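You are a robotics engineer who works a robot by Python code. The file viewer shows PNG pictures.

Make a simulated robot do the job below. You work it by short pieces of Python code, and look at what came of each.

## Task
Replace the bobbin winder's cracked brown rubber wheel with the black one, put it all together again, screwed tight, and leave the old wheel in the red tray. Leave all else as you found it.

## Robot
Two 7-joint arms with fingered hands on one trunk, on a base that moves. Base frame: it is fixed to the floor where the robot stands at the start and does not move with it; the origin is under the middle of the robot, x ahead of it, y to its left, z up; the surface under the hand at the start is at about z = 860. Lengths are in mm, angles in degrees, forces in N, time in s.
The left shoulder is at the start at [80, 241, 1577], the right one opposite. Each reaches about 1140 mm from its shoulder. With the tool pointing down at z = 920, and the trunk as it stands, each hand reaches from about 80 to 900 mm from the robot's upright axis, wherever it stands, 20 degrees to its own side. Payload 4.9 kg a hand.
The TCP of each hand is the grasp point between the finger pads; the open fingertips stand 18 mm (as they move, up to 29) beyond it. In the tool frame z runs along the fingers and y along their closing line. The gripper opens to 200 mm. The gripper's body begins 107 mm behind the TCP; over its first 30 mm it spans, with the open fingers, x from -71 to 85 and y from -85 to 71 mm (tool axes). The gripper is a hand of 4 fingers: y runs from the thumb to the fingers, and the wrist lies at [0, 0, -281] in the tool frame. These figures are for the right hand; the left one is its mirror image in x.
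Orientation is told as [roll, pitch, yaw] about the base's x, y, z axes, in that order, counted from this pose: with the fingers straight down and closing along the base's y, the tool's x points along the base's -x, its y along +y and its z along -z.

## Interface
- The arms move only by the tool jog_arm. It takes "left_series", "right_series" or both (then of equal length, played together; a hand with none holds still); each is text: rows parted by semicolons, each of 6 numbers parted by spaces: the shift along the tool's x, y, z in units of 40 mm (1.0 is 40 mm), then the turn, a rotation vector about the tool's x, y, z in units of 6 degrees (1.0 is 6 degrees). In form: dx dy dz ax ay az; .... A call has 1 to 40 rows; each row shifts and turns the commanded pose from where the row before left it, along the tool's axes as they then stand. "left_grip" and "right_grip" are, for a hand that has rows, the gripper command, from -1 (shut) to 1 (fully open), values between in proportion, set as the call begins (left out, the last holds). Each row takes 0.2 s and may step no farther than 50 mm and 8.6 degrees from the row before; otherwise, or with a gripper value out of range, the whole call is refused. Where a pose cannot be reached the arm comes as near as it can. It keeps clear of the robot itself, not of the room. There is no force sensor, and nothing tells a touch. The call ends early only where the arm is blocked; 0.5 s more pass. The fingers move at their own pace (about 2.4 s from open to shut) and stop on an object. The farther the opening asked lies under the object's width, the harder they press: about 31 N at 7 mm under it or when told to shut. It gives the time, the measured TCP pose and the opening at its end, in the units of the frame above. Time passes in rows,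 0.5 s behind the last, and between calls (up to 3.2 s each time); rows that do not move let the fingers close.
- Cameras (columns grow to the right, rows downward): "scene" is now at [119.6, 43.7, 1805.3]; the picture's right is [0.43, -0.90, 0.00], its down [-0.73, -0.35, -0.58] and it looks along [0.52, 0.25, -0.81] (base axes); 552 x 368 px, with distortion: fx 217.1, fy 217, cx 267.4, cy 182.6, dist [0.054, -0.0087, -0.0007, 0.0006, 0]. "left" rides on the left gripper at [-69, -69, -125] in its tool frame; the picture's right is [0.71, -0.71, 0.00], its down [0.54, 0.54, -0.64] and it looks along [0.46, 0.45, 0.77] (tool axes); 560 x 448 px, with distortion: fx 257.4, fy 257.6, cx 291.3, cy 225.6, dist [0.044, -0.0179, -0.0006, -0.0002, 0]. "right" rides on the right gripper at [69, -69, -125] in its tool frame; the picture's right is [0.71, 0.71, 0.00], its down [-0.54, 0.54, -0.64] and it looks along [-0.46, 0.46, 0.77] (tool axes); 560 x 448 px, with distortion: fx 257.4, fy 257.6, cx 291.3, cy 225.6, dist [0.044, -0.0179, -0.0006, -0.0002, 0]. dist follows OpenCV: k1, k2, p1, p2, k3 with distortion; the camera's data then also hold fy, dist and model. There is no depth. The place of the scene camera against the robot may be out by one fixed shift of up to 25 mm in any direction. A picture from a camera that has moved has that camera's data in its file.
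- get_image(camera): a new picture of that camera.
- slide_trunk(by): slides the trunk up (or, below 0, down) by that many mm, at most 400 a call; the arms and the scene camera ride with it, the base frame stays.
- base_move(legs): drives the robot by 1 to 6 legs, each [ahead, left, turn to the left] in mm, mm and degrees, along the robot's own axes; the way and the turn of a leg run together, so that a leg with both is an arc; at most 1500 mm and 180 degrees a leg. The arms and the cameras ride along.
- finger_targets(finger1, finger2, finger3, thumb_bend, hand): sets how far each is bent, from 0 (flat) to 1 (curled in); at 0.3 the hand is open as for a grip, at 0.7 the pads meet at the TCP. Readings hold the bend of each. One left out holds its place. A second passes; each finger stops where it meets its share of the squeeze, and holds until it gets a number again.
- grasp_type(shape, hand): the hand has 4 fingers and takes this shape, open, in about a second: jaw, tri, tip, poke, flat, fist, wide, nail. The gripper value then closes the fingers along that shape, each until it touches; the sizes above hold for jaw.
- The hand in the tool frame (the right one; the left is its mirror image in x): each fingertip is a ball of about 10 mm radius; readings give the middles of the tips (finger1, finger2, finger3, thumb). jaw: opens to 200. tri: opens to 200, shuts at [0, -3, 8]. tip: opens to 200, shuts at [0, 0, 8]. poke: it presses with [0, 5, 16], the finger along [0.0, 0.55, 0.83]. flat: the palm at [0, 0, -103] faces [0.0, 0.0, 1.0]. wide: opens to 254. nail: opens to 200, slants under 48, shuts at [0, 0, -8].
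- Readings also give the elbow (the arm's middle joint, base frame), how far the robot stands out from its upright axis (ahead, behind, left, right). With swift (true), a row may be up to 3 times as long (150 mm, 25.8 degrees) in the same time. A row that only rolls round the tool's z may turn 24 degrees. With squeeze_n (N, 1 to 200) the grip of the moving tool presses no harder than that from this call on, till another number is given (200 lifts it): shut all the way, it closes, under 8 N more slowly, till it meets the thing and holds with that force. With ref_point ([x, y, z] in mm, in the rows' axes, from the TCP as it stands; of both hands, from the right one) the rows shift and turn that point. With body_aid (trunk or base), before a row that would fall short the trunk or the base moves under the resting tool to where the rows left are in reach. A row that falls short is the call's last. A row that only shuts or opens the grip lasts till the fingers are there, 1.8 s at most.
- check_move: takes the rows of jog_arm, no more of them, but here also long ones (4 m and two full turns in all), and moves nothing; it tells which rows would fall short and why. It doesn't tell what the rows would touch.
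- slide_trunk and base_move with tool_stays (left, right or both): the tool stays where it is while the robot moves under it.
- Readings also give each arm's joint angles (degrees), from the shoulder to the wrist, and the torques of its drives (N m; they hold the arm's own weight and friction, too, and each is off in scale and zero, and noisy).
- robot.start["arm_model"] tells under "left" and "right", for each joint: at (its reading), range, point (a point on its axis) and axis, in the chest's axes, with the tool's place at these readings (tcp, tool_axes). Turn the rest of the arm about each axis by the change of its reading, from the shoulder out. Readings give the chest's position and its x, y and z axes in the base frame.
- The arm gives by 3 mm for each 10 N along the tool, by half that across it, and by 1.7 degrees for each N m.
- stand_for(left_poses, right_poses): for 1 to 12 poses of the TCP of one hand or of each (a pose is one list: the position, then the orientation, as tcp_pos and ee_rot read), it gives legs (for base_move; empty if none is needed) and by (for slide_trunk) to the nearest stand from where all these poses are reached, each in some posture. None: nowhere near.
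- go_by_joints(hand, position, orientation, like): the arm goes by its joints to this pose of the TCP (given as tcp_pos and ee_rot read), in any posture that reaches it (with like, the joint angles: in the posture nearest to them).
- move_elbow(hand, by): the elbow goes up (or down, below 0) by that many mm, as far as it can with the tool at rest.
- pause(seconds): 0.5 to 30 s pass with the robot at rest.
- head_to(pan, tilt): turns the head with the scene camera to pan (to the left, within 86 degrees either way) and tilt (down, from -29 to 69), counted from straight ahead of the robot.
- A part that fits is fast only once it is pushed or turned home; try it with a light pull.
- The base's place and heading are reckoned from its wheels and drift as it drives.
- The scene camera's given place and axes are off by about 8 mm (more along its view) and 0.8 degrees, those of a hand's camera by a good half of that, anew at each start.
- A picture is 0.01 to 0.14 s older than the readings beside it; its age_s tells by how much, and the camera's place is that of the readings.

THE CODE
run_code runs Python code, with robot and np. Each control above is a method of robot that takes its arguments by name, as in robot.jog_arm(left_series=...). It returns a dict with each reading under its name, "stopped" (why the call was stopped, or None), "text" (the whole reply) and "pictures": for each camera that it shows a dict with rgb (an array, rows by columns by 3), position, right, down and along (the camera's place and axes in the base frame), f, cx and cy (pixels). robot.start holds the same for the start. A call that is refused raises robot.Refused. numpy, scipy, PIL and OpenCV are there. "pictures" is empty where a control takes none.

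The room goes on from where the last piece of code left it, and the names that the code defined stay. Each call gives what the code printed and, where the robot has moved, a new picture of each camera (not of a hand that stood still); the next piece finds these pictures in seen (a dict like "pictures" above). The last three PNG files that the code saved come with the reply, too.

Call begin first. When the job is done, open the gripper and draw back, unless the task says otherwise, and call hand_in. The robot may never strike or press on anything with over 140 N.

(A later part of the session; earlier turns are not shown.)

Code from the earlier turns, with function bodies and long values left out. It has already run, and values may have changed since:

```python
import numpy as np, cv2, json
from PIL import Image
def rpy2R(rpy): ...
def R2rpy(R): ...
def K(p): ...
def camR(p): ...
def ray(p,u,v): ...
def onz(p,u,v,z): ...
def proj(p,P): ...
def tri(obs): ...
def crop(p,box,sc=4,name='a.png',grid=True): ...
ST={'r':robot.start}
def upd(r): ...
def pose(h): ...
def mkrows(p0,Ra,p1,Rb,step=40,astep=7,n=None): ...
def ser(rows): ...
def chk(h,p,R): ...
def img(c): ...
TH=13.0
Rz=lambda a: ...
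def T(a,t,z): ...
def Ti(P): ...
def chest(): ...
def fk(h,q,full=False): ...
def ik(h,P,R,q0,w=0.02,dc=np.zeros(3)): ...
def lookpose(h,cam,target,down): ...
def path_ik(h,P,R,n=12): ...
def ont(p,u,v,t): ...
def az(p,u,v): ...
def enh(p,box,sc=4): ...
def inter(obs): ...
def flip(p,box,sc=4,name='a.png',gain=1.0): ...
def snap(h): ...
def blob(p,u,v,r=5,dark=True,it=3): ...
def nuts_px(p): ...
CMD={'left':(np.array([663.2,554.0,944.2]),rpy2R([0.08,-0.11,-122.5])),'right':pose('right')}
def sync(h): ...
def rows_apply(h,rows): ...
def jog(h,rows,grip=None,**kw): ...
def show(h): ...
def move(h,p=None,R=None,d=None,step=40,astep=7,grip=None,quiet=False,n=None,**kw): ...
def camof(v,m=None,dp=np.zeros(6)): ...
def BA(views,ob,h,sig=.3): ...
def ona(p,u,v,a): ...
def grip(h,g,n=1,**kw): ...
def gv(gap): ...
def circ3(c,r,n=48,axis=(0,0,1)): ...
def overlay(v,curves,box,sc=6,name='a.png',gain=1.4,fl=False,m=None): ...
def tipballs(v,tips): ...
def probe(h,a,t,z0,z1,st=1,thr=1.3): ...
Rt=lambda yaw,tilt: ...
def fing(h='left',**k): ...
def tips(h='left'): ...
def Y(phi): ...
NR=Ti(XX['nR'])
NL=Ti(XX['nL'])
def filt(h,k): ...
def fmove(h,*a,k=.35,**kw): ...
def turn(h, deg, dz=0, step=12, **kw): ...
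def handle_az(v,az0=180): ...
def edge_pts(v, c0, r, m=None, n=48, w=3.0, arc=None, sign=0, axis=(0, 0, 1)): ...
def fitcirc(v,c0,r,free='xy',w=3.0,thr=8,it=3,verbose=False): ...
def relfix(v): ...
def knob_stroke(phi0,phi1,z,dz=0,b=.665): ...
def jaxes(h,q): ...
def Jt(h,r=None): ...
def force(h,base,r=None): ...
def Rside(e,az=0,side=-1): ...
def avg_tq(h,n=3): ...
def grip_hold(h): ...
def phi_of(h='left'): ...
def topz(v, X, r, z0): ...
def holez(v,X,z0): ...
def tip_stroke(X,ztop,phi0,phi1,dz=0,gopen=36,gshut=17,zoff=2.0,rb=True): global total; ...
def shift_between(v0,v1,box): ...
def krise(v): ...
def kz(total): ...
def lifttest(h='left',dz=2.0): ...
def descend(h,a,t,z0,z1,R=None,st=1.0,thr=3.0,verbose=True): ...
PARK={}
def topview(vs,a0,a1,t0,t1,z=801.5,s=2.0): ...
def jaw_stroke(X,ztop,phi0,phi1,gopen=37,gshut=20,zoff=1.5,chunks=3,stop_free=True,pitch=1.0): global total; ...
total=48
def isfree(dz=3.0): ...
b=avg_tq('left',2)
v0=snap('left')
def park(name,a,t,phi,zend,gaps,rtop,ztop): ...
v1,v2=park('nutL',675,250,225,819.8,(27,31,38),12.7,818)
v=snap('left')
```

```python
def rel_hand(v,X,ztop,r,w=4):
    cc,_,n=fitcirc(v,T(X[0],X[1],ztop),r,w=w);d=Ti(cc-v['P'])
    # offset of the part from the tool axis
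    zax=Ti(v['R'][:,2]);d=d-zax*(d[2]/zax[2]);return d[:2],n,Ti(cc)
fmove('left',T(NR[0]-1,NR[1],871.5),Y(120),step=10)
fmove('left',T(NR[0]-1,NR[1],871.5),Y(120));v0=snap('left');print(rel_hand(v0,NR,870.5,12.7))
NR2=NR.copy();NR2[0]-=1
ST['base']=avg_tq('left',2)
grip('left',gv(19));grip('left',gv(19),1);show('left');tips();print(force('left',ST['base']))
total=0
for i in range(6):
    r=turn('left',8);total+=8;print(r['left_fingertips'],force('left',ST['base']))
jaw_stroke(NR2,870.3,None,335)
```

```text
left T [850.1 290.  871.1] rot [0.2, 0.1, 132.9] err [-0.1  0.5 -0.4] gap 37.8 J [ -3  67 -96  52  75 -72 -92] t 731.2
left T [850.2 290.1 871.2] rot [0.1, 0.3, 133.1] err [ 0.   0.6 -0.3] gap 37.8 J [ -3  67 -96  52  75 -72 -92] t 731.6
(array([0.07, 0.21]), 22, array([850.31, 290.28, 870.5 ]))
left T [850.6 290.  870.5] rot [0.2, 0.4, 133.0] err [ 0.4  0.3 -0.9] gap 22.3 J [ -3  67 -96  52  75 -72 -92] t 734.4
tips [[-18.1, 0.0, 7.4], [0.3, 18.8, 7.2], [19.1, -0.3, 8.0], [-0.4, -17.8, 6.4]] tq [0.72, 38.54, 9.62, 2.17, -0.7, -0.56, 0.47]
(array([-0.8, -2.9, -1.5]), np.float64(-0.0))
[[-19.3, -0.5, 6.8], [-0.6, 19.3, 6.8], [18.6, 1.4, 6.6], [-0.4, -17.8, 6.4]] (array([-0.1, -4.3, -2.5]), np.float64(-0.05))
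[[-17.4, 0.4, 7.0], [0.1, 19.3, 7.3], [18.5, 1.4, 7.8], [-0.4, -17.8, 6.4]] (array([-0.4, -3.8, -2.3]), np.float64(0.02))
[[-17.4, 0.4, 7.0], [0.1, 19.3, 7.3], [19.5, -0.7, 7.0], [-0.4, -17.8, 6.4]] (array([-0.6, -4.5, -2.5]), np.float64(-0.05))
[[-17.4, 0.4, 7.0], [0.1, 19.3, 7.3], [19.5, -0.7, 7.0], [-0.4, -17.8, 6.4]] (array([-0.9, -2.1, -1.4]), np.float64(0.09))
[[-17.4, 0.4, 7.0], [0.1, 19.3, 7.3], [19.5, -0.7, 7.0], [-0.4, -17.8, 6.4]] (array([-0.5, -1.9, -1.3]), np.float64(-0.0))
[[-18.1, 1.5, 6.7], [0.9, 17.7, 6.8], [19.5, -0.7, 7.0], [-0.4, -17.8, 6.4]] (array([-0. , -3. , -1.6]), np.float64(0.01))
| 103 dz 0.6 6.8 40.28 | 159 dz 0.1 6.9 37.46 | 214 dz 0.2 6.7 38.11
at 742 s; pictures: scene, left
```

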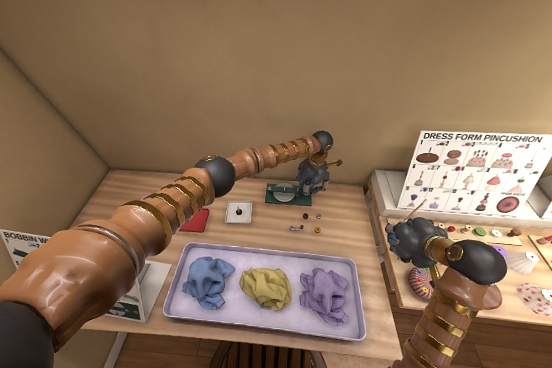

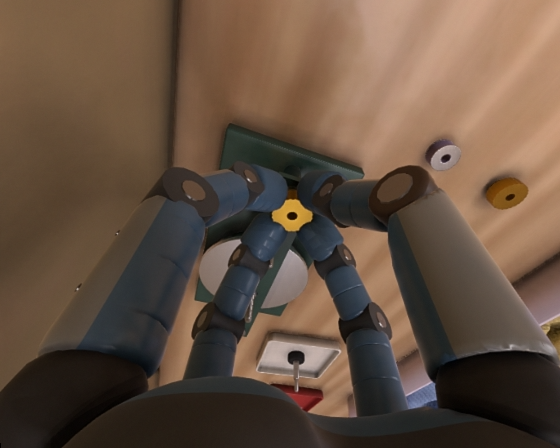

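```python
def isfree(dz=3.5):
    z0=np.mean([grip_hold('left')['left_tcp_pos'][2] for _ in range(1)])
    F,v0,v1=lifttest(dz=dz)
    free=ST['r']['left_tcp_pos'][2]-z0>2.3 and F[2]>-2.5
    if not free: move('left',d=[0,0,-dz],quiet=True)
    return free
NR2=np.array([850.6,289.7,870.5])
for i in range(7):
    jaw_stroke(NR2,870.0+min(total/360,3.6),115,335)
    if total>1200 and isfree(): print('FREE');break
```

```text
top 872.3 (exp 870.6) F0 [-0.6 -0.5 -2.2] | 288 dz -0.6 6.6 39.03 | 361 dz 0.0 6.8 38.31 | 434 dz 0.3 6.6 37.11 
top 874.2 (exp 871.2) F0 [-1.5 -1.4 -4.2] | 508 dz -3.2 5.8 39.47 | 581 dz -0.6 5.6 39.35 | 654 dz -0.5 5.7 38.82 
top 872.2 (exp 871.8) F0 [ 1.5 -0.8 -4.5] | 728 dz -2.4 5.9 40.02 | 801 dz -2.9 5.6 38.62 | 874 dz -2.4 6.1 37.43 
top 872.7 (exp 872.4) F0 [-0.4  0.3 -6.5] | 948 dz -1.3 6.2 42.45 | 1021 dz -2.2 5.8 42.11 | 1094 dz -1.9 6.2 41.14 
top 873.6 (exp 873.0) F0 [-0.3  0.5 -4.6] | 1168 dz -1.6 7.1 41.23 | 1241 dz -1.7 6.8 39.27 | 1314 dz -1.6 6.9 37.67 
lift: dz 0.5 F [ 0.3 -0.7 -4.6] part shift [ 0.01 -0.48] tips [[0.5, 18.5, 7.2], [0.3, -19.2, 6.4]]
top 873.6 (exp 873.6) F0 [ 0.2 -2.  -9.9] | 1387 dz -2.6 7.2 42.22 | 1461 dz -1.4 6.5 36.98 | 1534 dz -1.5 6.2 36.59 
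lift: dz 4.0 F [ 0.1 -0.   0.7] part shift [0.12 0.06] tips [[0.3, 18.7, 5.7], [0.3, -19.5, 5.6]]
FREE
at 819 s; pictures: scene, left
```

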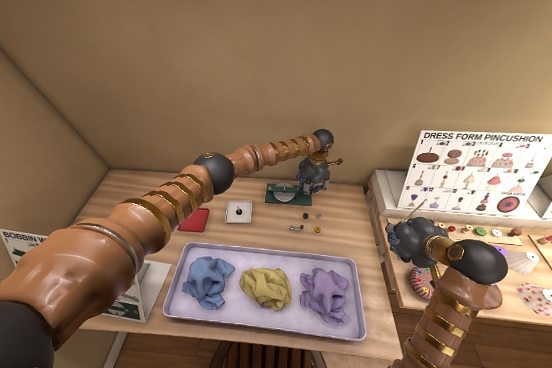

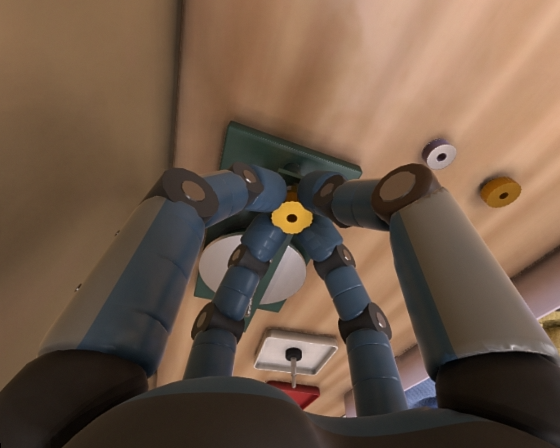

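```python
NUTR_OFF=dict(cmd=CMD['left'],pic=snap('left'))
move('left',d=[0,0,14],step=3);move('left',d=[0,0,20],step=10)
move('left',T(780,240,915),Y(300))
v1,v2=park('nutR',680,185,225,819.3,(27,31,38),12.7,818)
fmove('left',T(740,380,930),Y(225),grip=gv(150))
grip('left',gv(150))
fmove('left',T(800,380,905),Y(225));vb=snap('left')
Image.fromarray(np.hstack([overlay(x,[],(245,140,340,250),5,None) for x in (v1,v2)])).save('a.png')
overlay(vb,[],(130,120,450,270),5,'b.png',fl=True);
```

```text
left T [850.7 289.5 892.5] rot [0.0, 0.0, -11.9] err [ 0.1 -0.  -0.2] gap 24.2 J [ -2  61 -80  55  60 -81 121] t 820.7
left T [849.2 289.5 912. ] rot [0.0, 0.0, -12.0] err [-1.4 -0.1 -0.7] gap 24.1 J [ -1  62 -79  57  60 -83 122] t 821.5
left T [780.9 239.  914.3] rot [0.1, 0.1, -46.7] err [ 0.9 -1.  -0.7] gap 23.9 J [ -2  62 -85  67  62 -83  99] t 823.2
left T [680.  182.9 897.8] rot [-0.1, 0.3, -121.7] err [-0.  -2.1 -2.2] gap 24.1 J [ -6  65 -95  76  66 -80  39] t 825.8
left T [678.8 185.6 834. ] rot [-0.2, 0.1, -121.9] err [-1.2  0.6 -0.3] gap 24.0 J [ -8  61 -96  68  64 -74  36] t 826.9
  z 821.5 meas [680.1 185.5 821.2] F [-0.5  0.3  0. ]
  z 820.4 meas [680.1 186.1 818.7] F [-0.4 -0.4 -0.2]
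  z 819.3 meas [678.8 185.  818.8] F [ 0.1  0.4 -1.2]
left T [681.4 186.  868.7] rot [-0.1, 0.1, -121.9] err [ 1.4  1.  -0.6] gap 37.6 J [ -6  63 -96  72  66 -77  38] t 834.1
nutR [679.39 183.08 818.  ] [680.12 185.81 818.  ]
left T [740.4 380.2 927.3] rot [0.3, -0.2, -122.1] err [ 0.4  0.2 -2.7] gap 149.1 J [  20   67 -100   92   66  -81   30] t 835.9
left T [799.9 381.1 905.2] rot [-0.1, -0.3, -121.9] err [-0.1  1.1  0.2] gap 149.1 J [ 16  67 -98  79  69 -78  22] t 837.7
at 838 s; pictures: scene, left, a.png, b.png
```

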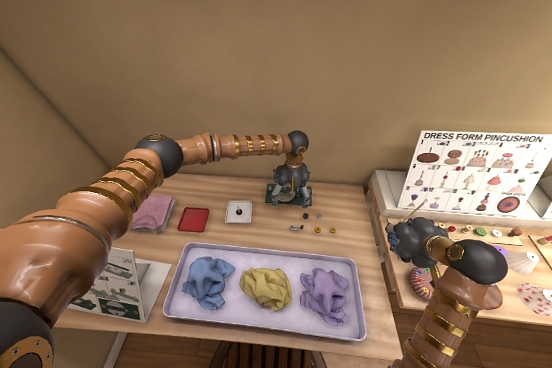

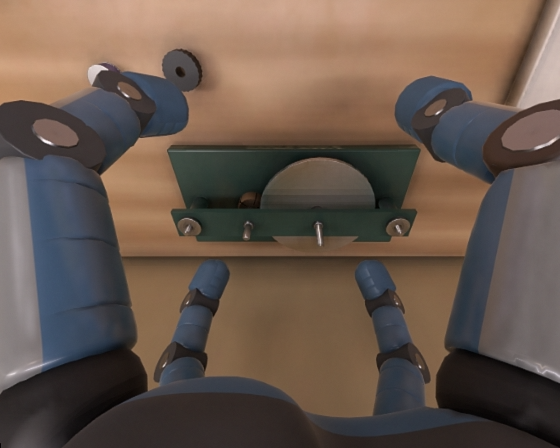

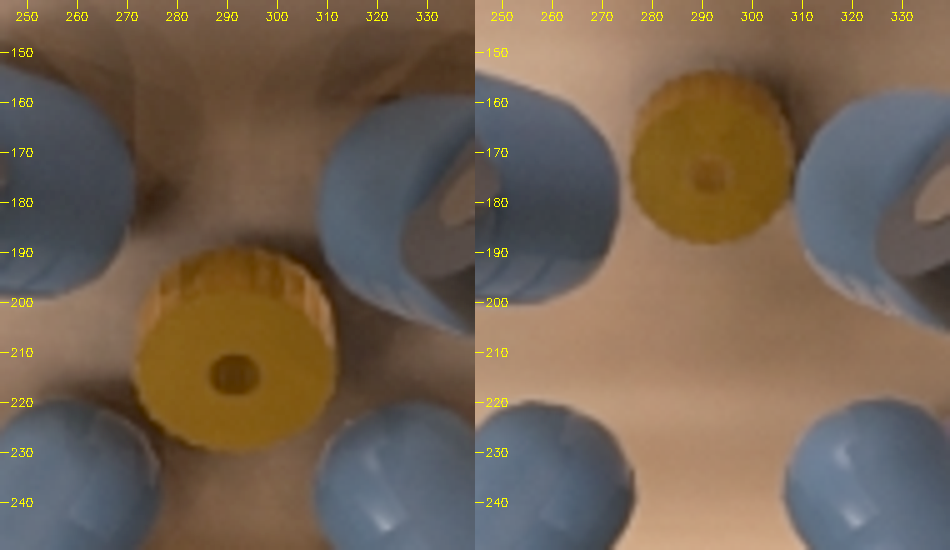

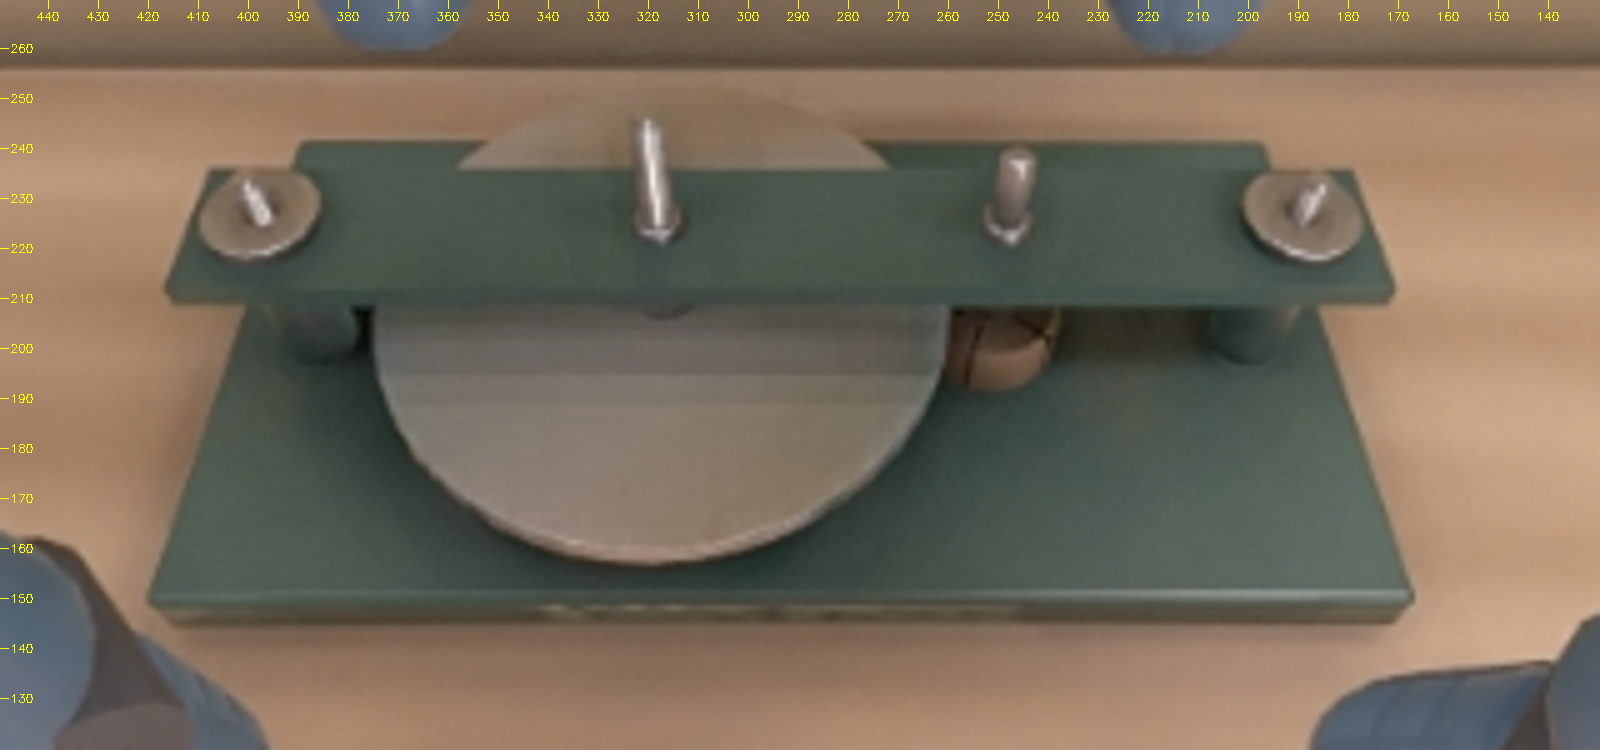

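```python
c=camof(vb)
for n,uv,z in [('fr',(171,211.5),852),('fl',(417,211.5),852),('br',(179,235.5),852),('bl',(408,235.8),852)]: print(n,Ti(onz(c,*uv,z)))
for n,X in (('wR',NR),('wL',NL)):
    cc,r_,k=fitcirc(vb,T(X[0],X[1],855),9.5,'xyr');print(n,Ti(cc),r_,k)
for n,uv in [('studR',(186,232.5)),('studL',(400.5,233)),('spin',(246,238)),('shaft',(320.5,244))]: print(n,ona(c,*uv,850.3))
print(Ti(fitcirc(vb,T(737,300,817.5),12.4,w=6)[0]))
RB_=rpy2R([0,0,-45+TH])
for Pt in (T(700,100,920),T(780,300,920),T(850,380,900),T(850,380,857)):
    q,e=ik('right',Pt,RB_,[20,30,-50,90,30,-100,-60]);print(q,round(e,1),Ti(fk('right',q,True)[2][3]))
path_ik('right',T(700,100,930),RB_);chk('right',T(700,100,930),RB_);
```

```text
fr [837.13 277.56 852.  ]
fl [834.53 486.78 852.  ]
br [864.78 276.79 852.  ]
bl [862.29 487.51 852.  ]
wR [851.57 289.07 855.  ] 10.837976512471258 32
wL [849.67 473.83 855.  ] 10.225019418297794 33
studR [850.3  290.66 863.97]
studL [850.3  474.29 861.84]
spin [850.3  342.52 870.16]
shaft [850.3  404.56 876.5 ]
[739.43 300.85 817.5 ]
[  64.8    22.9   -69.47  108.55   23.55 -115.    -31.05] 0.0 [ 317.4    22.01 1060.58]
[  18.81   25.92  -41.5    93.61   18.13 -112.59  -17.71] 0.0 [ 421.96  129.79 1078.44]
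[   6.55   36.91  -40.06   73.59   23.18 -102.48  -11.93] 0.0 [ 496.45  169.26 1128.62]
[  6.2   36.08 -41.    68.9   22.78 -97.16 -12.7 ] 0.0 [ 491.22  172.12 1124.12]
[  13.14  -10.      7.99  137.94    9.67 -102.67  -73.05] 0.1 elbow [ 163.67  176.9  1019.88]
[  10.55   -2.68    5.08  130.25    3.8  -110.27  -66.23] 0.1 elbow [ 220.61  167.16 1018.7 ]
[   8.68    3.72    3.04  120.89    0.6  -115.    -59.94] 5.0 elbow [ 270.5   162.07 1023.72]
[  -1.42    8.73   11.27  110.44   -2.11 -115.    -55.31] 25.1 elbow [ 309.48  169.7  1031.42]
every row is in reach
right fingertips at the last pose, as now bent (base frame): [[651.0, 260.0, 922.0], [664.0, 264.0, 922.0], [668.0, 251.0, 922.0], [655.0, 248.0, 923.0]]
at 838 s; pictures: scene
```

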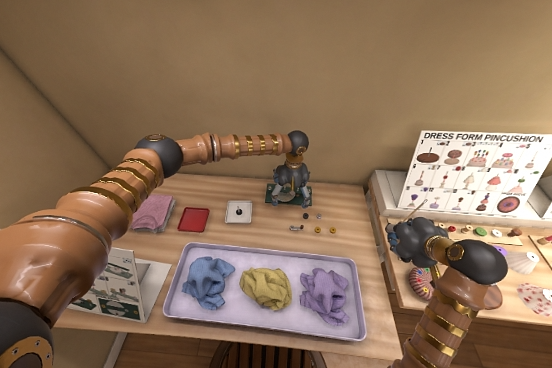

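```python
fmove('left',T(760,620,940),Y(180),grip=gv(100))
r=upd(robot.slide_trunk(by=35,tool_stays='both')); print(r['chest position']); sync('left');sync('right')
fmove('right',T(720,150,940),Rt(-32,12))
r=upd(robot.move_elbow(hand='right',by=60)); show('right'); print(Ti(r['right_elbow']));sync('right')
RB_=rpy2R([0,0,-44.4+TH])
fmove('right',T(740,200,920),RB_,grip=gv(70))
fmove('right',T(850.2,381,915),RB_);print(Ti(ST['r']['right_elbow']))
```

```text
left T [762.1 620.  938.2] rot [0.3, 0.2, -166.9] err [ 2.1 -0.  -1.8] gap 100.1 J [  45   77 -110  101   72  -73  -30] t 839.6
[26.3, 434.4, 1503.4]
right T [721.8 147.2 940.5] rot [8.6, -8.7, -32.7] err [ 1.8 -2.8  0.5] gap 0.1 J [   7    4   -3  114    1 -105  -48] t 843.0
right T [722.1 146.7 941. ] rot [8.6, -8.7, -32.8] err [ 1.5 -2.3  0.8] gap 0.1 J [ 76  30 -93 114  26 -98 -17] t 847.1
[ 297.88  -26.9  1117.  ]
right T [741.4 201.2 920.2] rot [-0.4, -0.1, -31.4] err [1.4 1.2 0.2] gap 65.6 J [  56   39  -86  100   39 -101   -8] t 847.9
right T [850.3 383.6 915.7] rot [-0.1, 0.1, -31.3] err [0.1 2.6 0.7] gap 69.0 J [ 20  48 -72  73  45 -92   1] t 850.2
[ 537.18  103.62 1213.2 ]
at 850 s; pictures: scene, right, left
```

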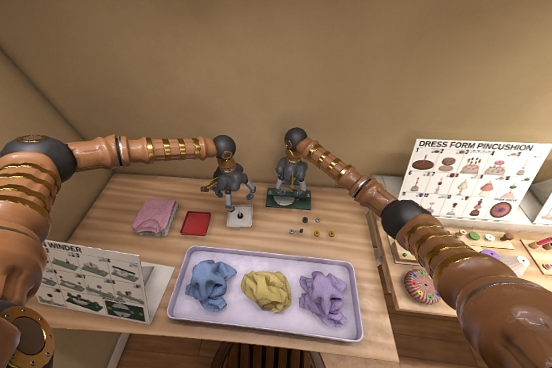

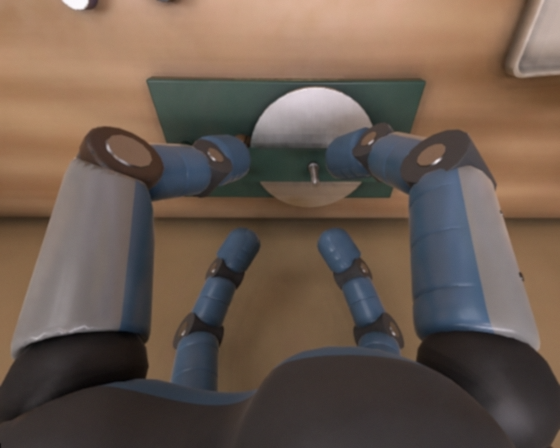

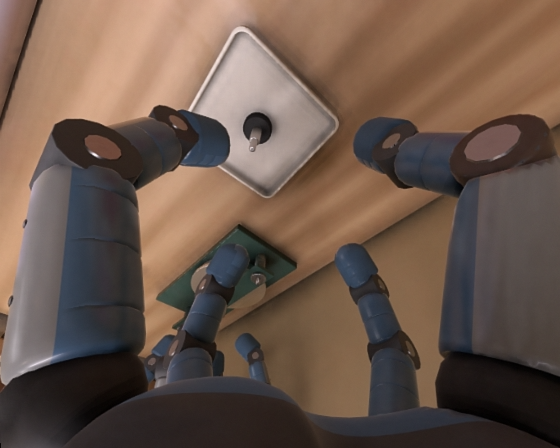

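```python
RB_=rpy2R([0,0,45.6+TH])
fmove('right',T(850.2,378,900),RB_)
fmove('left',T(830,600,930),Y(135))
fmove('left',T(835,572,890),Y(135))
fmove('right',T(850.2,378,872),RB_,step=10)
vr=snap('right');vl=snap('left')
cur=[circ3(T(NR[0],NR[1],855),10),circ3(T(NL[0],NL[1],855),10)]
overlay(vr,cur,(200,0,380,140),6);overlay(vl,cur,(200,150,380,290),6,'b.png');
```

```text
right T [848.7 376.4 899.4] rot [0.1, -0.1, 58.4] err [-1.5 -1.6 -0.6] gap 69.0 J [ 22  56 -86  72  56 -83 -84] t 853.4
left T [831.1 599.1 931.1] rot [-0.1, 0.0, 147.5] err [ 1.1 -0.9  1.1] gap 100.1 J [  36   76 -112   84   77  -68  -82] t 855.2
left T [834.1 572.7 889.9] rot [-0.1, -0.1, 147.8] err [-0.9  0.7 -0.1] gap 100.1 J [  31   73 -113   79   75  -65  -81] t 856.1
right T [850.  377.3 873.1] rot [0.2, -0.1, 58.5] err [-0.2 -0.7  1.1] gap 69.0 J [ 21  55 -87  68  56 -80 -85] t 857.6
at 858 s; pictures: scene, right, left, a.png, b.png
```

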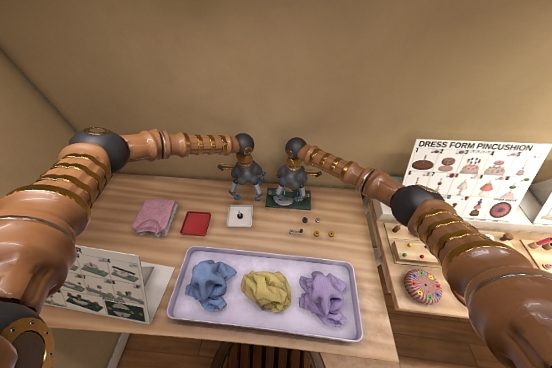

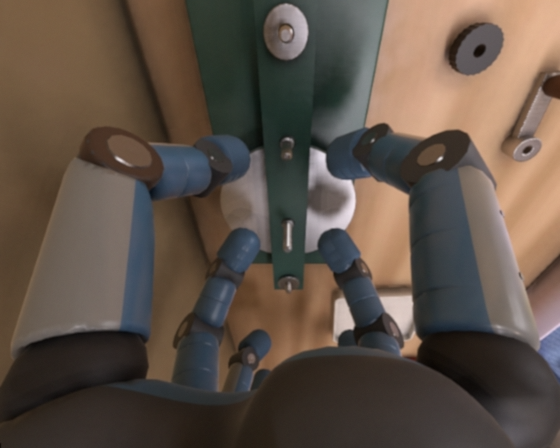

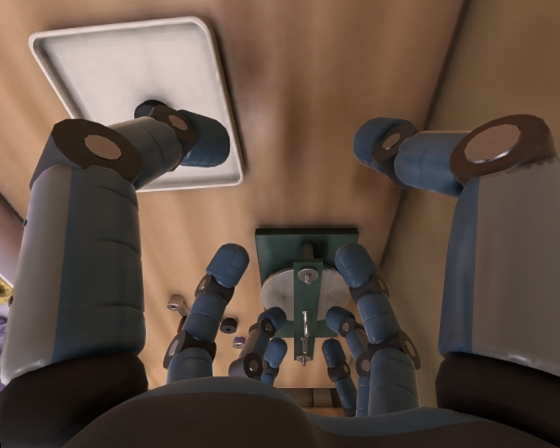

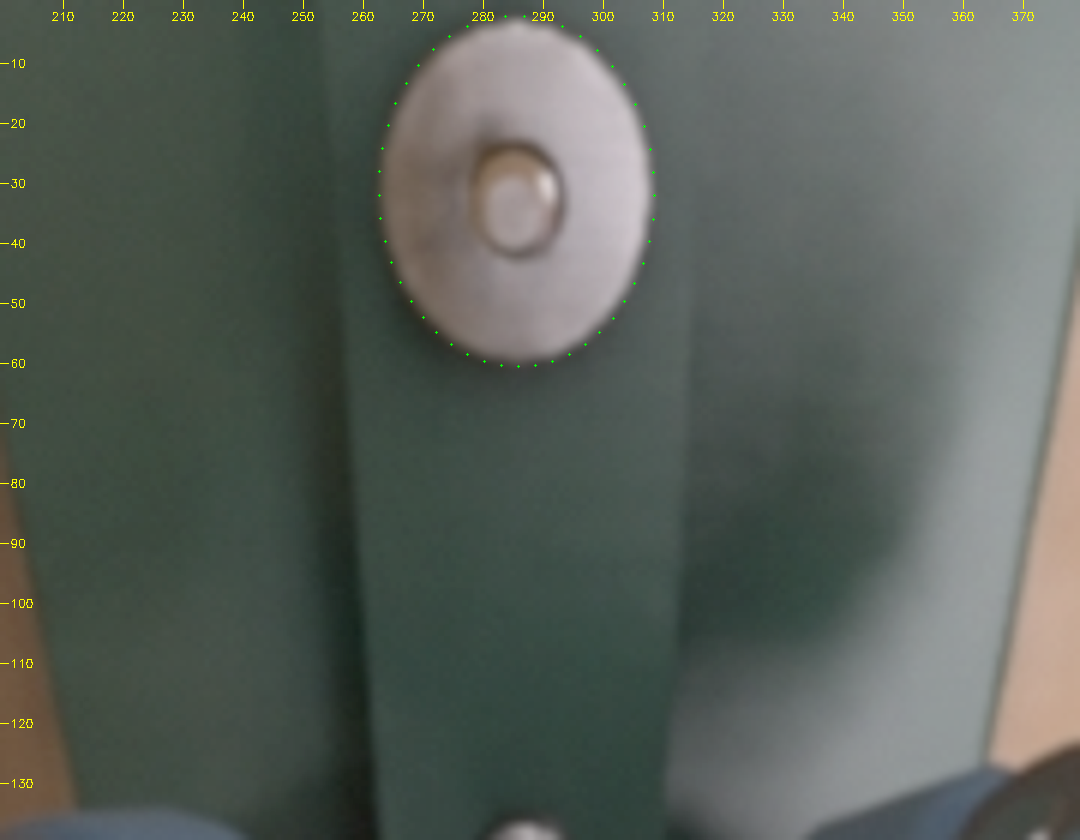

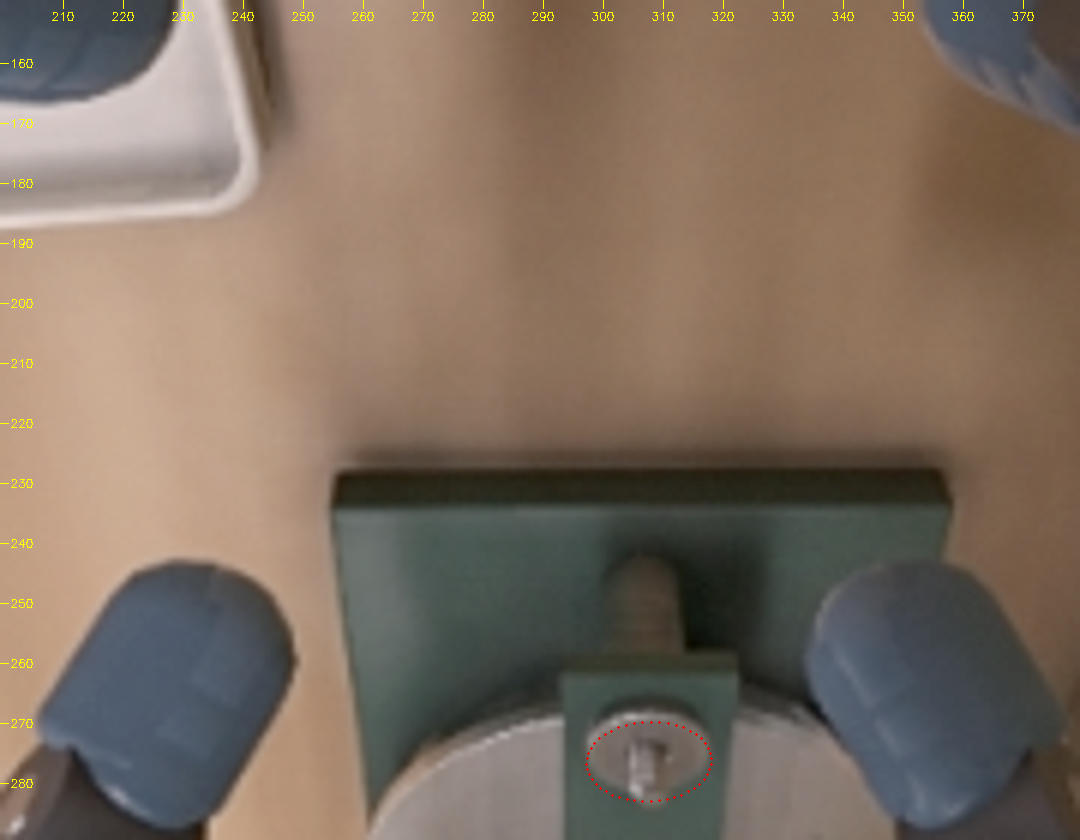

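```python
fmove('right',T(850.2,378,857),RB_,step=8)
fmove('right',T(850.2,378,857),RB_);bR=avg_tq('right',2);p0=snap('right')
for g in (54,46,41):
    grip('right',gv(g));grip('right',gv(g));show('right');tips('right');print(force('right',bR))
p1=snap('right');vl=snap('left')
Image.fromarray(np.hstack([overlay(x,[],(200,0,380,330),3,None) for x in (p0,p1)])).save('a.png')
```

```text
right T [849.8 379.7 856.3] rot [0.2, -0.1, 58.3] err [-0.4  1.7 -0.7] gap 69.0 J [ 20  54 -87  66  56 -78 -86] t 858.6
right T [850.4 378.2 857.2] rot [0.2, 0.0, 58.5] err [0.2 0.2 0.2] gap 69.0 J [ 20  54 -87  66  56 -78 -86] t 859.0
right T [850.4 378.2 857.3] rot [0.2, -0.1, 58.4] err [0.1 0.1 0.2] gap 53.4 J [ 20  54 -87  66  56 -78 -86] t 861.2
tips [[36.1, 0.3, 9.1], [-0.4, 36.8, 8.0], [-36.1, -0.4, 8.9], [-0.1, -36.8, 8.7]] tq [0.11, 31.58, 10.0, 7.01, -0.09, 0.24, 0.09]
(array([-0.2,  0.1,  0.4]), np.float64(-0.05))
right T [849.7 377.5 859.4] rot [-0.1, 0.0, 58.5] err [-0.6 -0.5  2.3] gap 48.5 J [ 20  54 -87  67  56 -79 -86] t 863.0
tips [[27.2, 1.6, 5.3], [1.4, 28.6, 5.5], [-27.2, -1.5, 4.7], [0.2, -30.1, 6.4]] tq [0.75, 28.35, 8.17, 5.04, 0.08, 0.21, 0.07]
(array([0. , 0.1, 6.5]), np.float64(-0.04))
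right T [849.7 377.6 859.6] rot [0.0, 0.0, 58.5] err [-0.5 -0.4  2.5] gap 47.3 J [ 20  54 -87  67  56 -79 -86] t 864.1
tips [[26.8, 1.5, 6.0], [1.4, 28.6, 5.5], [-27.2, -1.5, 4.7], [0.2, -30.1, 6.4]] tq [0.09, 28.47, 8.15, 5.42, -0.04, 0.22, 0.13]
(array([-0.2,  0. ,  6.3]), np.float64(-0.01))
at 864 s; pictures: scene, right, a.png
```

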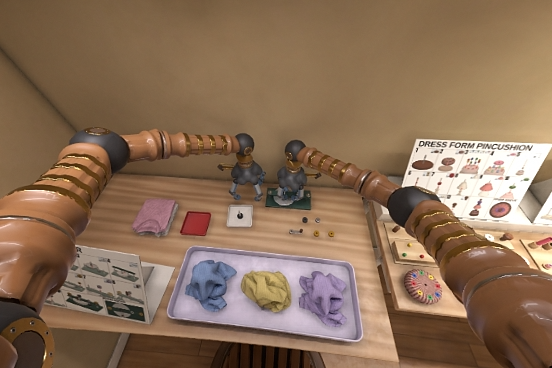

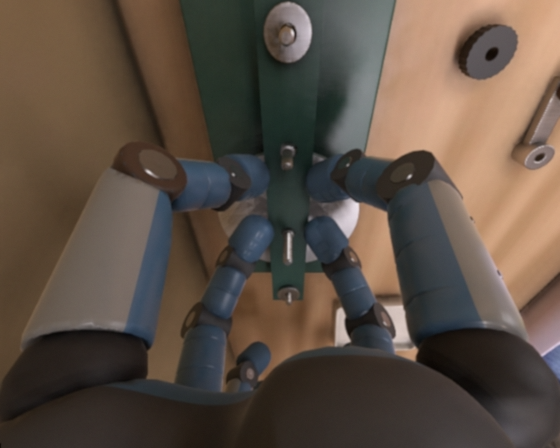

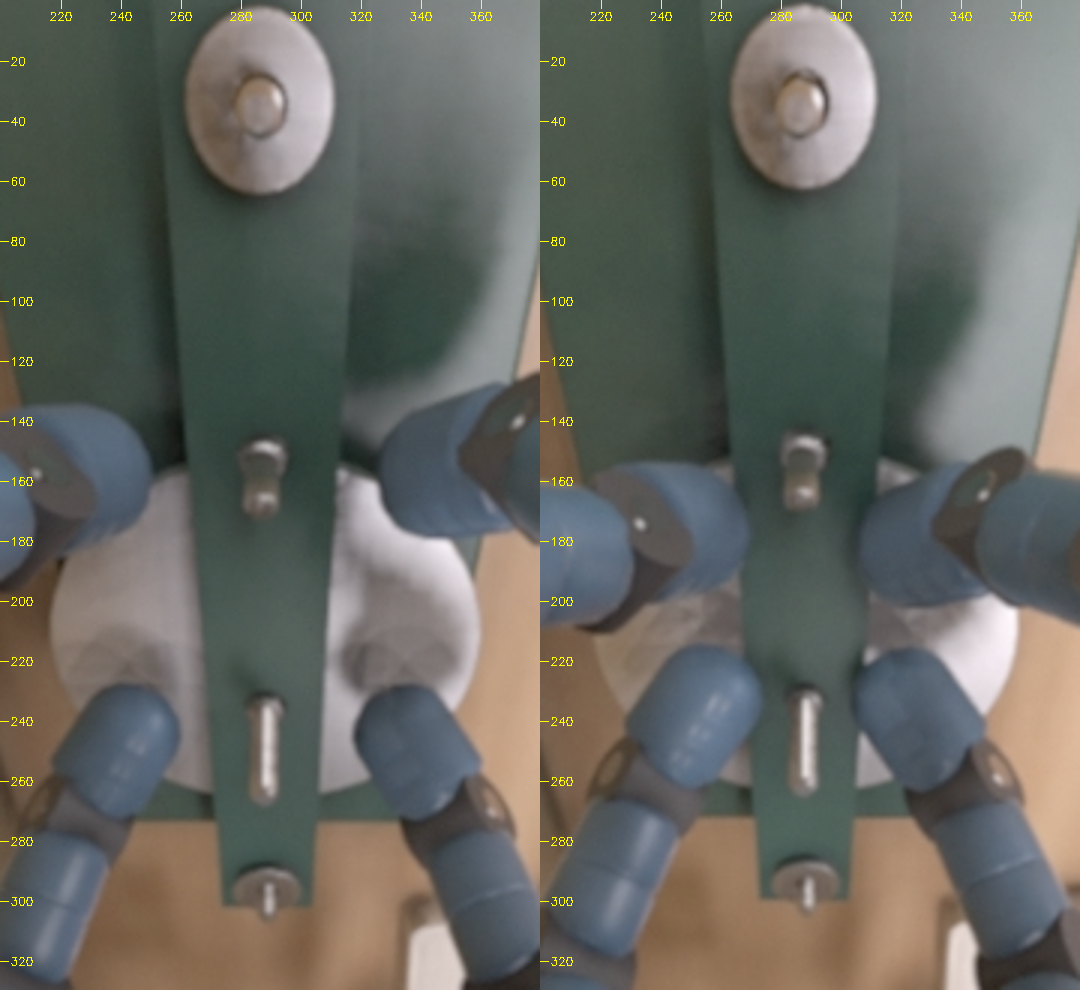

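```python
grip('right',gv(64));
fmove('right',T(850.2,378,852.5),RB_,step=8)
fmove('right',T(850.2,378,852.5),RB_);bR=avg_tq('right',2);p0=snap('right')
for g in (54,49,45):
    grip('right',gv(g));grip('right',gv(g));show('right');tips('right');print(force('right',bR))
p1=snap('right');vl=snap('left')
Image.fromarray(np.hstack([overlay(x,[],(200,0,380,330),3,None) for x in (p0,p1)])).save('a.png')
overlay(vl,[],(240,230,380,380),7,'b.png',fl=True);
```

```text
right T [850.9 378.6 853.2] rot [0.0, 0.0, 58.7] err [0.7 0.6 0.7] gap 64.8 J [ 20  54 -87  66  56 -78 -86] t 866.2
right T [849.5 378.1 852.5] rot [0.0, 0.0, 58.5] err [-0.7  0.1  0. ] gap 64.8 J [ 20  54 -87  66  56 -78 -86] t 866.6
right T [849.5 378.2 852.3] rot [0.0, 0.0, 58.6] err [-0.4  0.2 -0.2] gap 55.2 J [ 20  54 -87  66  56 -78 -86] t 868.7
tips [[37.6, -0.2, 8.3], [0.1, 36.7, 7.9], [-35.9, -0.2, 8.6], [0.1, -36.7, 7.7]] tq [0.28, 31.49, 9.8, 6.47, -0.04, 0.25, 0.13]
(array([-0.3,  0.2,  0.7]), np.float64(0.04))
right T [849.6 378.1 852.4] rot [-0.1, 0.0, 58.5] err [-0.3  0.  -0.1] gap 51.7 J [ 20  54 -87  66  56 -78 -86] t 870.7
tips [[30.4, -0.3, 5.5], [-0.2, 29.9, 5.7], [-30.5, -1.0, 5.8], [-0.2, -31.2, 6.2]] tq [-0.3, 30.69, 9.87, 7.13, 0.12, 0.3, 0.07]
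(array([ 0.1, -0.4,  0.8]), np.float64(-0.02))
right T [849.4 377.1 853.1] rot [-0.1, 0.0, 58.6] err [-0.6 -0.9  0.6] gap 49.8 J [ 20  54 -87  66  56 -78 -86] t 872.8
tips [[24.6, 4.7, 3.1], [5.6, 23.8, 2.8], [-24.8, -4.1, 4.2], [-0.5, -29.3, 5.4]] tq [0.27, 30.84, 9.95, 7.98, 0.43, -0.32, 0.12]
(array([ 2.4,  0.6, -2.1]), np.float64(0.03))
at 873 s; pictures: scene, right, a.png, b.png
```

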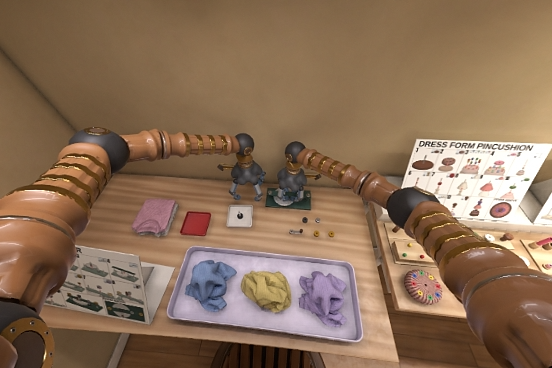

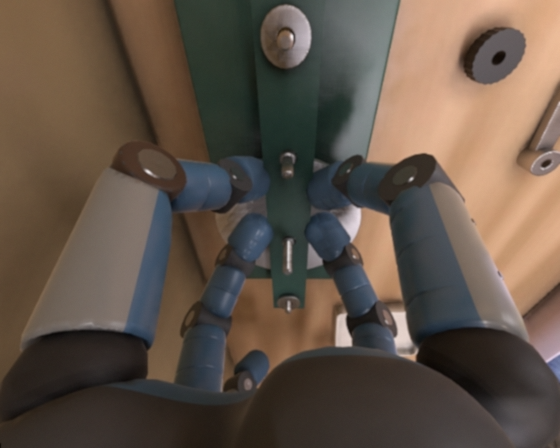

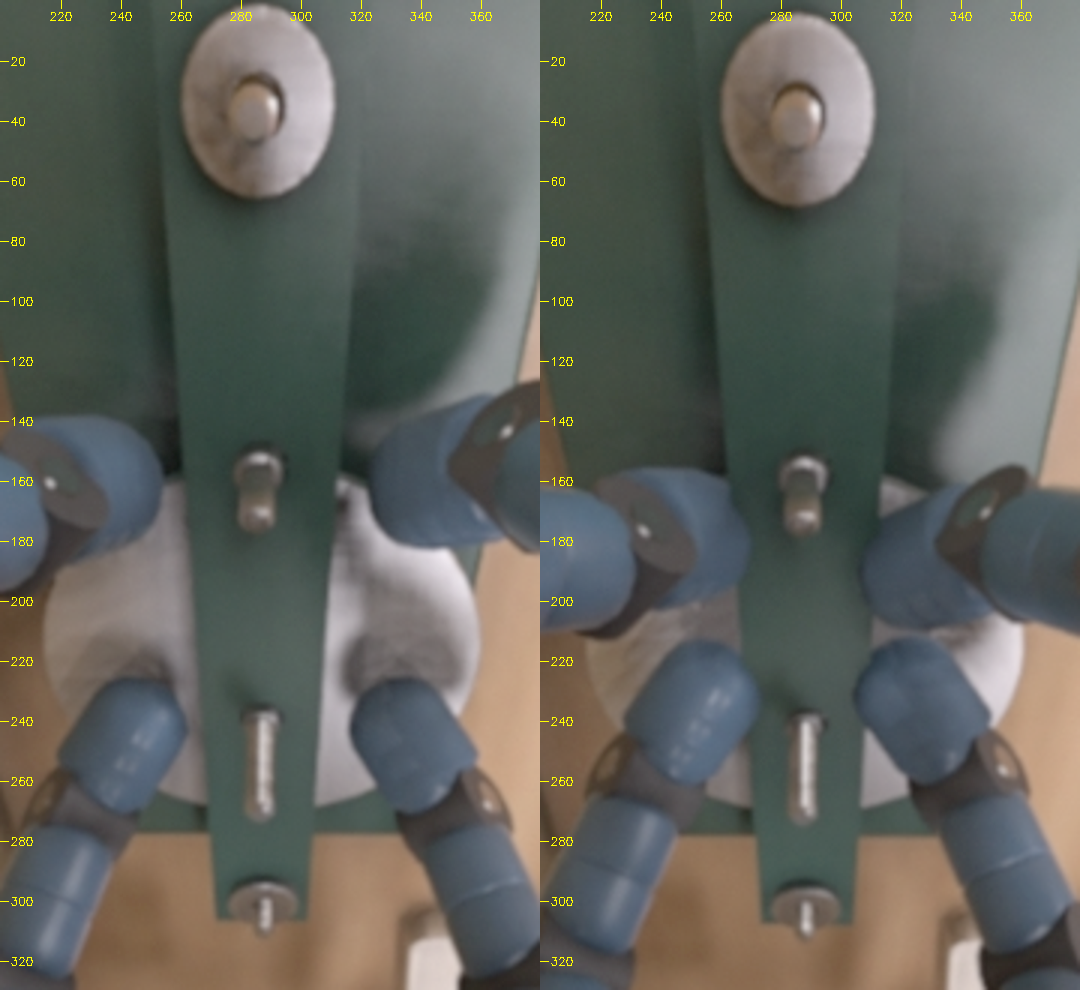

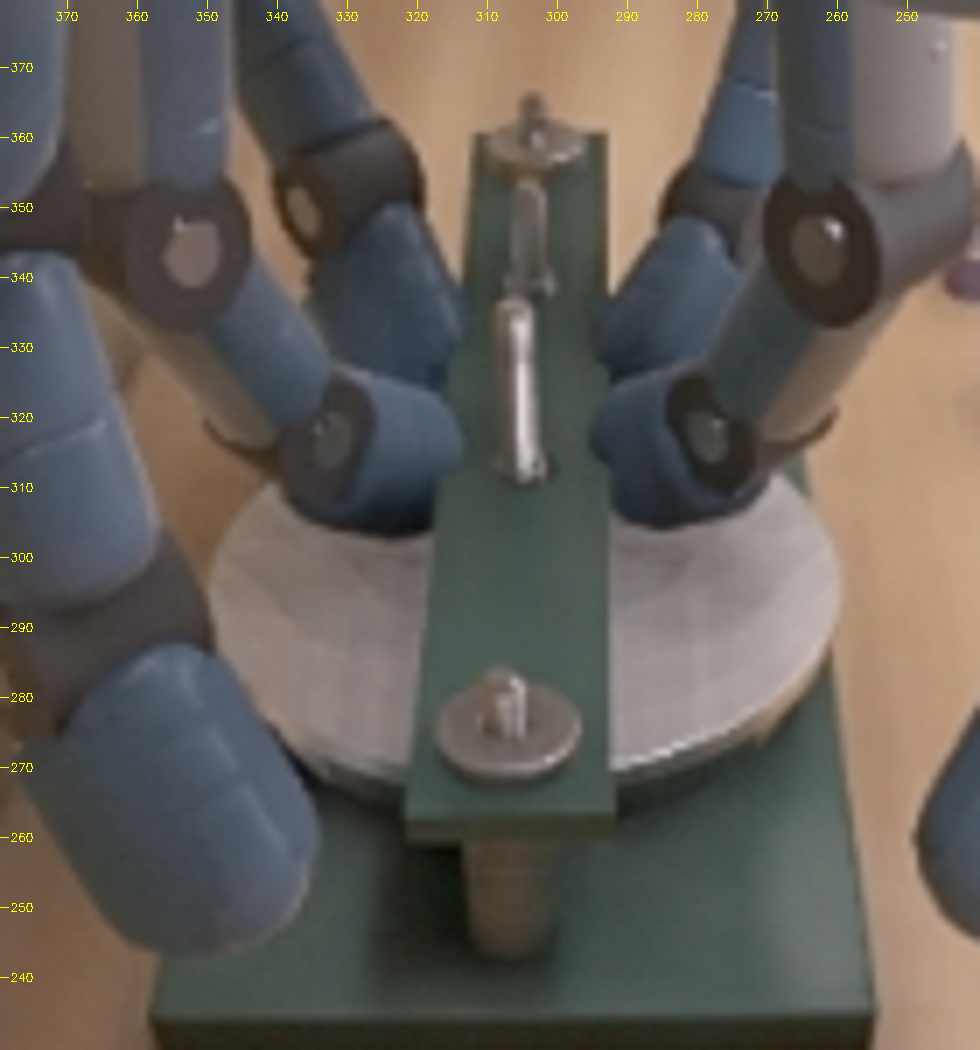

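```python
BR_SEAT=CMD['right'];seq=[]
for i in range(7):
    r=move('right',d=[0,0,2],n=2,quiet=True);F=force('right',bR)
    print(np.round(Ti(r['right_tcp_pos']),1),r['right_ee_rot'],F,r['right_fingertips']);seq.append((CMD['right'],snap('right'),snap('left')))
    if F[0][2]<-8: break
Image.fromarray(np.hstack([overlay(x[1],[],(240,0,340,330),3,None) for x in seq[::2]])).save('a.png')
Image.fromarray(np.hstack([overlay(x[2],[],(270,235,345,385),5,None,fl=True) for x in seq[::2]])).save('b.png')
```

```text
[849.5 378.3 853.8] [-0.1, 0.0, 58.6] (array([ 2.7,  0.1, -3.2]), np.float64(0.08)) [[24.6, 4.7, 3.1], [4.0, 25.0, 4.1], [-26.7, -3.0, 4.1], [-0.5, -29.3, 5.4]]
[849.6 378.  856.1] [-0.1, -0.1, 58.6] (array([ 3. ,  0.3, -3.3]), np.float64(0.04)) [[24.6, 4.7, 3.1], [4.0, 25.0, 4.1], [-26.7, -3.0, 4.1], [-0.5, -29.3, 5.4]]
[850.  378.8 856.5] [-0.1, -0.1, 58.6] (array([ 3.1,  0.2, -3.6]), np.float64(0.1)) [[24.6, 4.7, 3.1], [4.0, 25.0, 4.1], [-26.7, -3.0, 4.1], [-0.5, -29.3, 5.4]]
[849.9 377.  859.9] [-0.1, -0.1, 58.6] (array([ 3.1,  0. , -3. ]), np.float64(0.08)) [[24.6, 4.7, 3.1], [4.0, 25.0, 4.1], [-26.7, -3.0, 4.1], [-0.5, -29.3, 5.4]]
[850.2 379.  860.8] [-0.1, 0.0, 58.6] (array([ 3.2, -0.1, -3.3]), np.float64(0.13)) [[24.6, 4.7, 3.1], [3.4, 24.2, 3.6], [-26.7, -3.0, 4.1], [-0.5, -29.3, 5.4]]
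[849.2 377.7 863.1] [0.0, 0.0, 58.6] (array([ 3.6, -0.1, -3.4]), np.float64(0.02)) [[24.6, 4.7, 3.1], [3.4, 24.2, 3.6], [-26.7, -3.0, 4.1], [-0.5, -29.3, 5.4]]
[848.9 377.  864.4] [0.0, 0.0, 58.6] (array([ 3.7,  0.2, -3.9]), np.float64(0.11)) [[24.6, 4.7, 3.1], [3.4, 24.2, 3.6], [-26.7, -3.0, 4.1], [-0.5, -29.3, 5.4]]
at 879 s; pictures: scene, right, a.png, b.png
```

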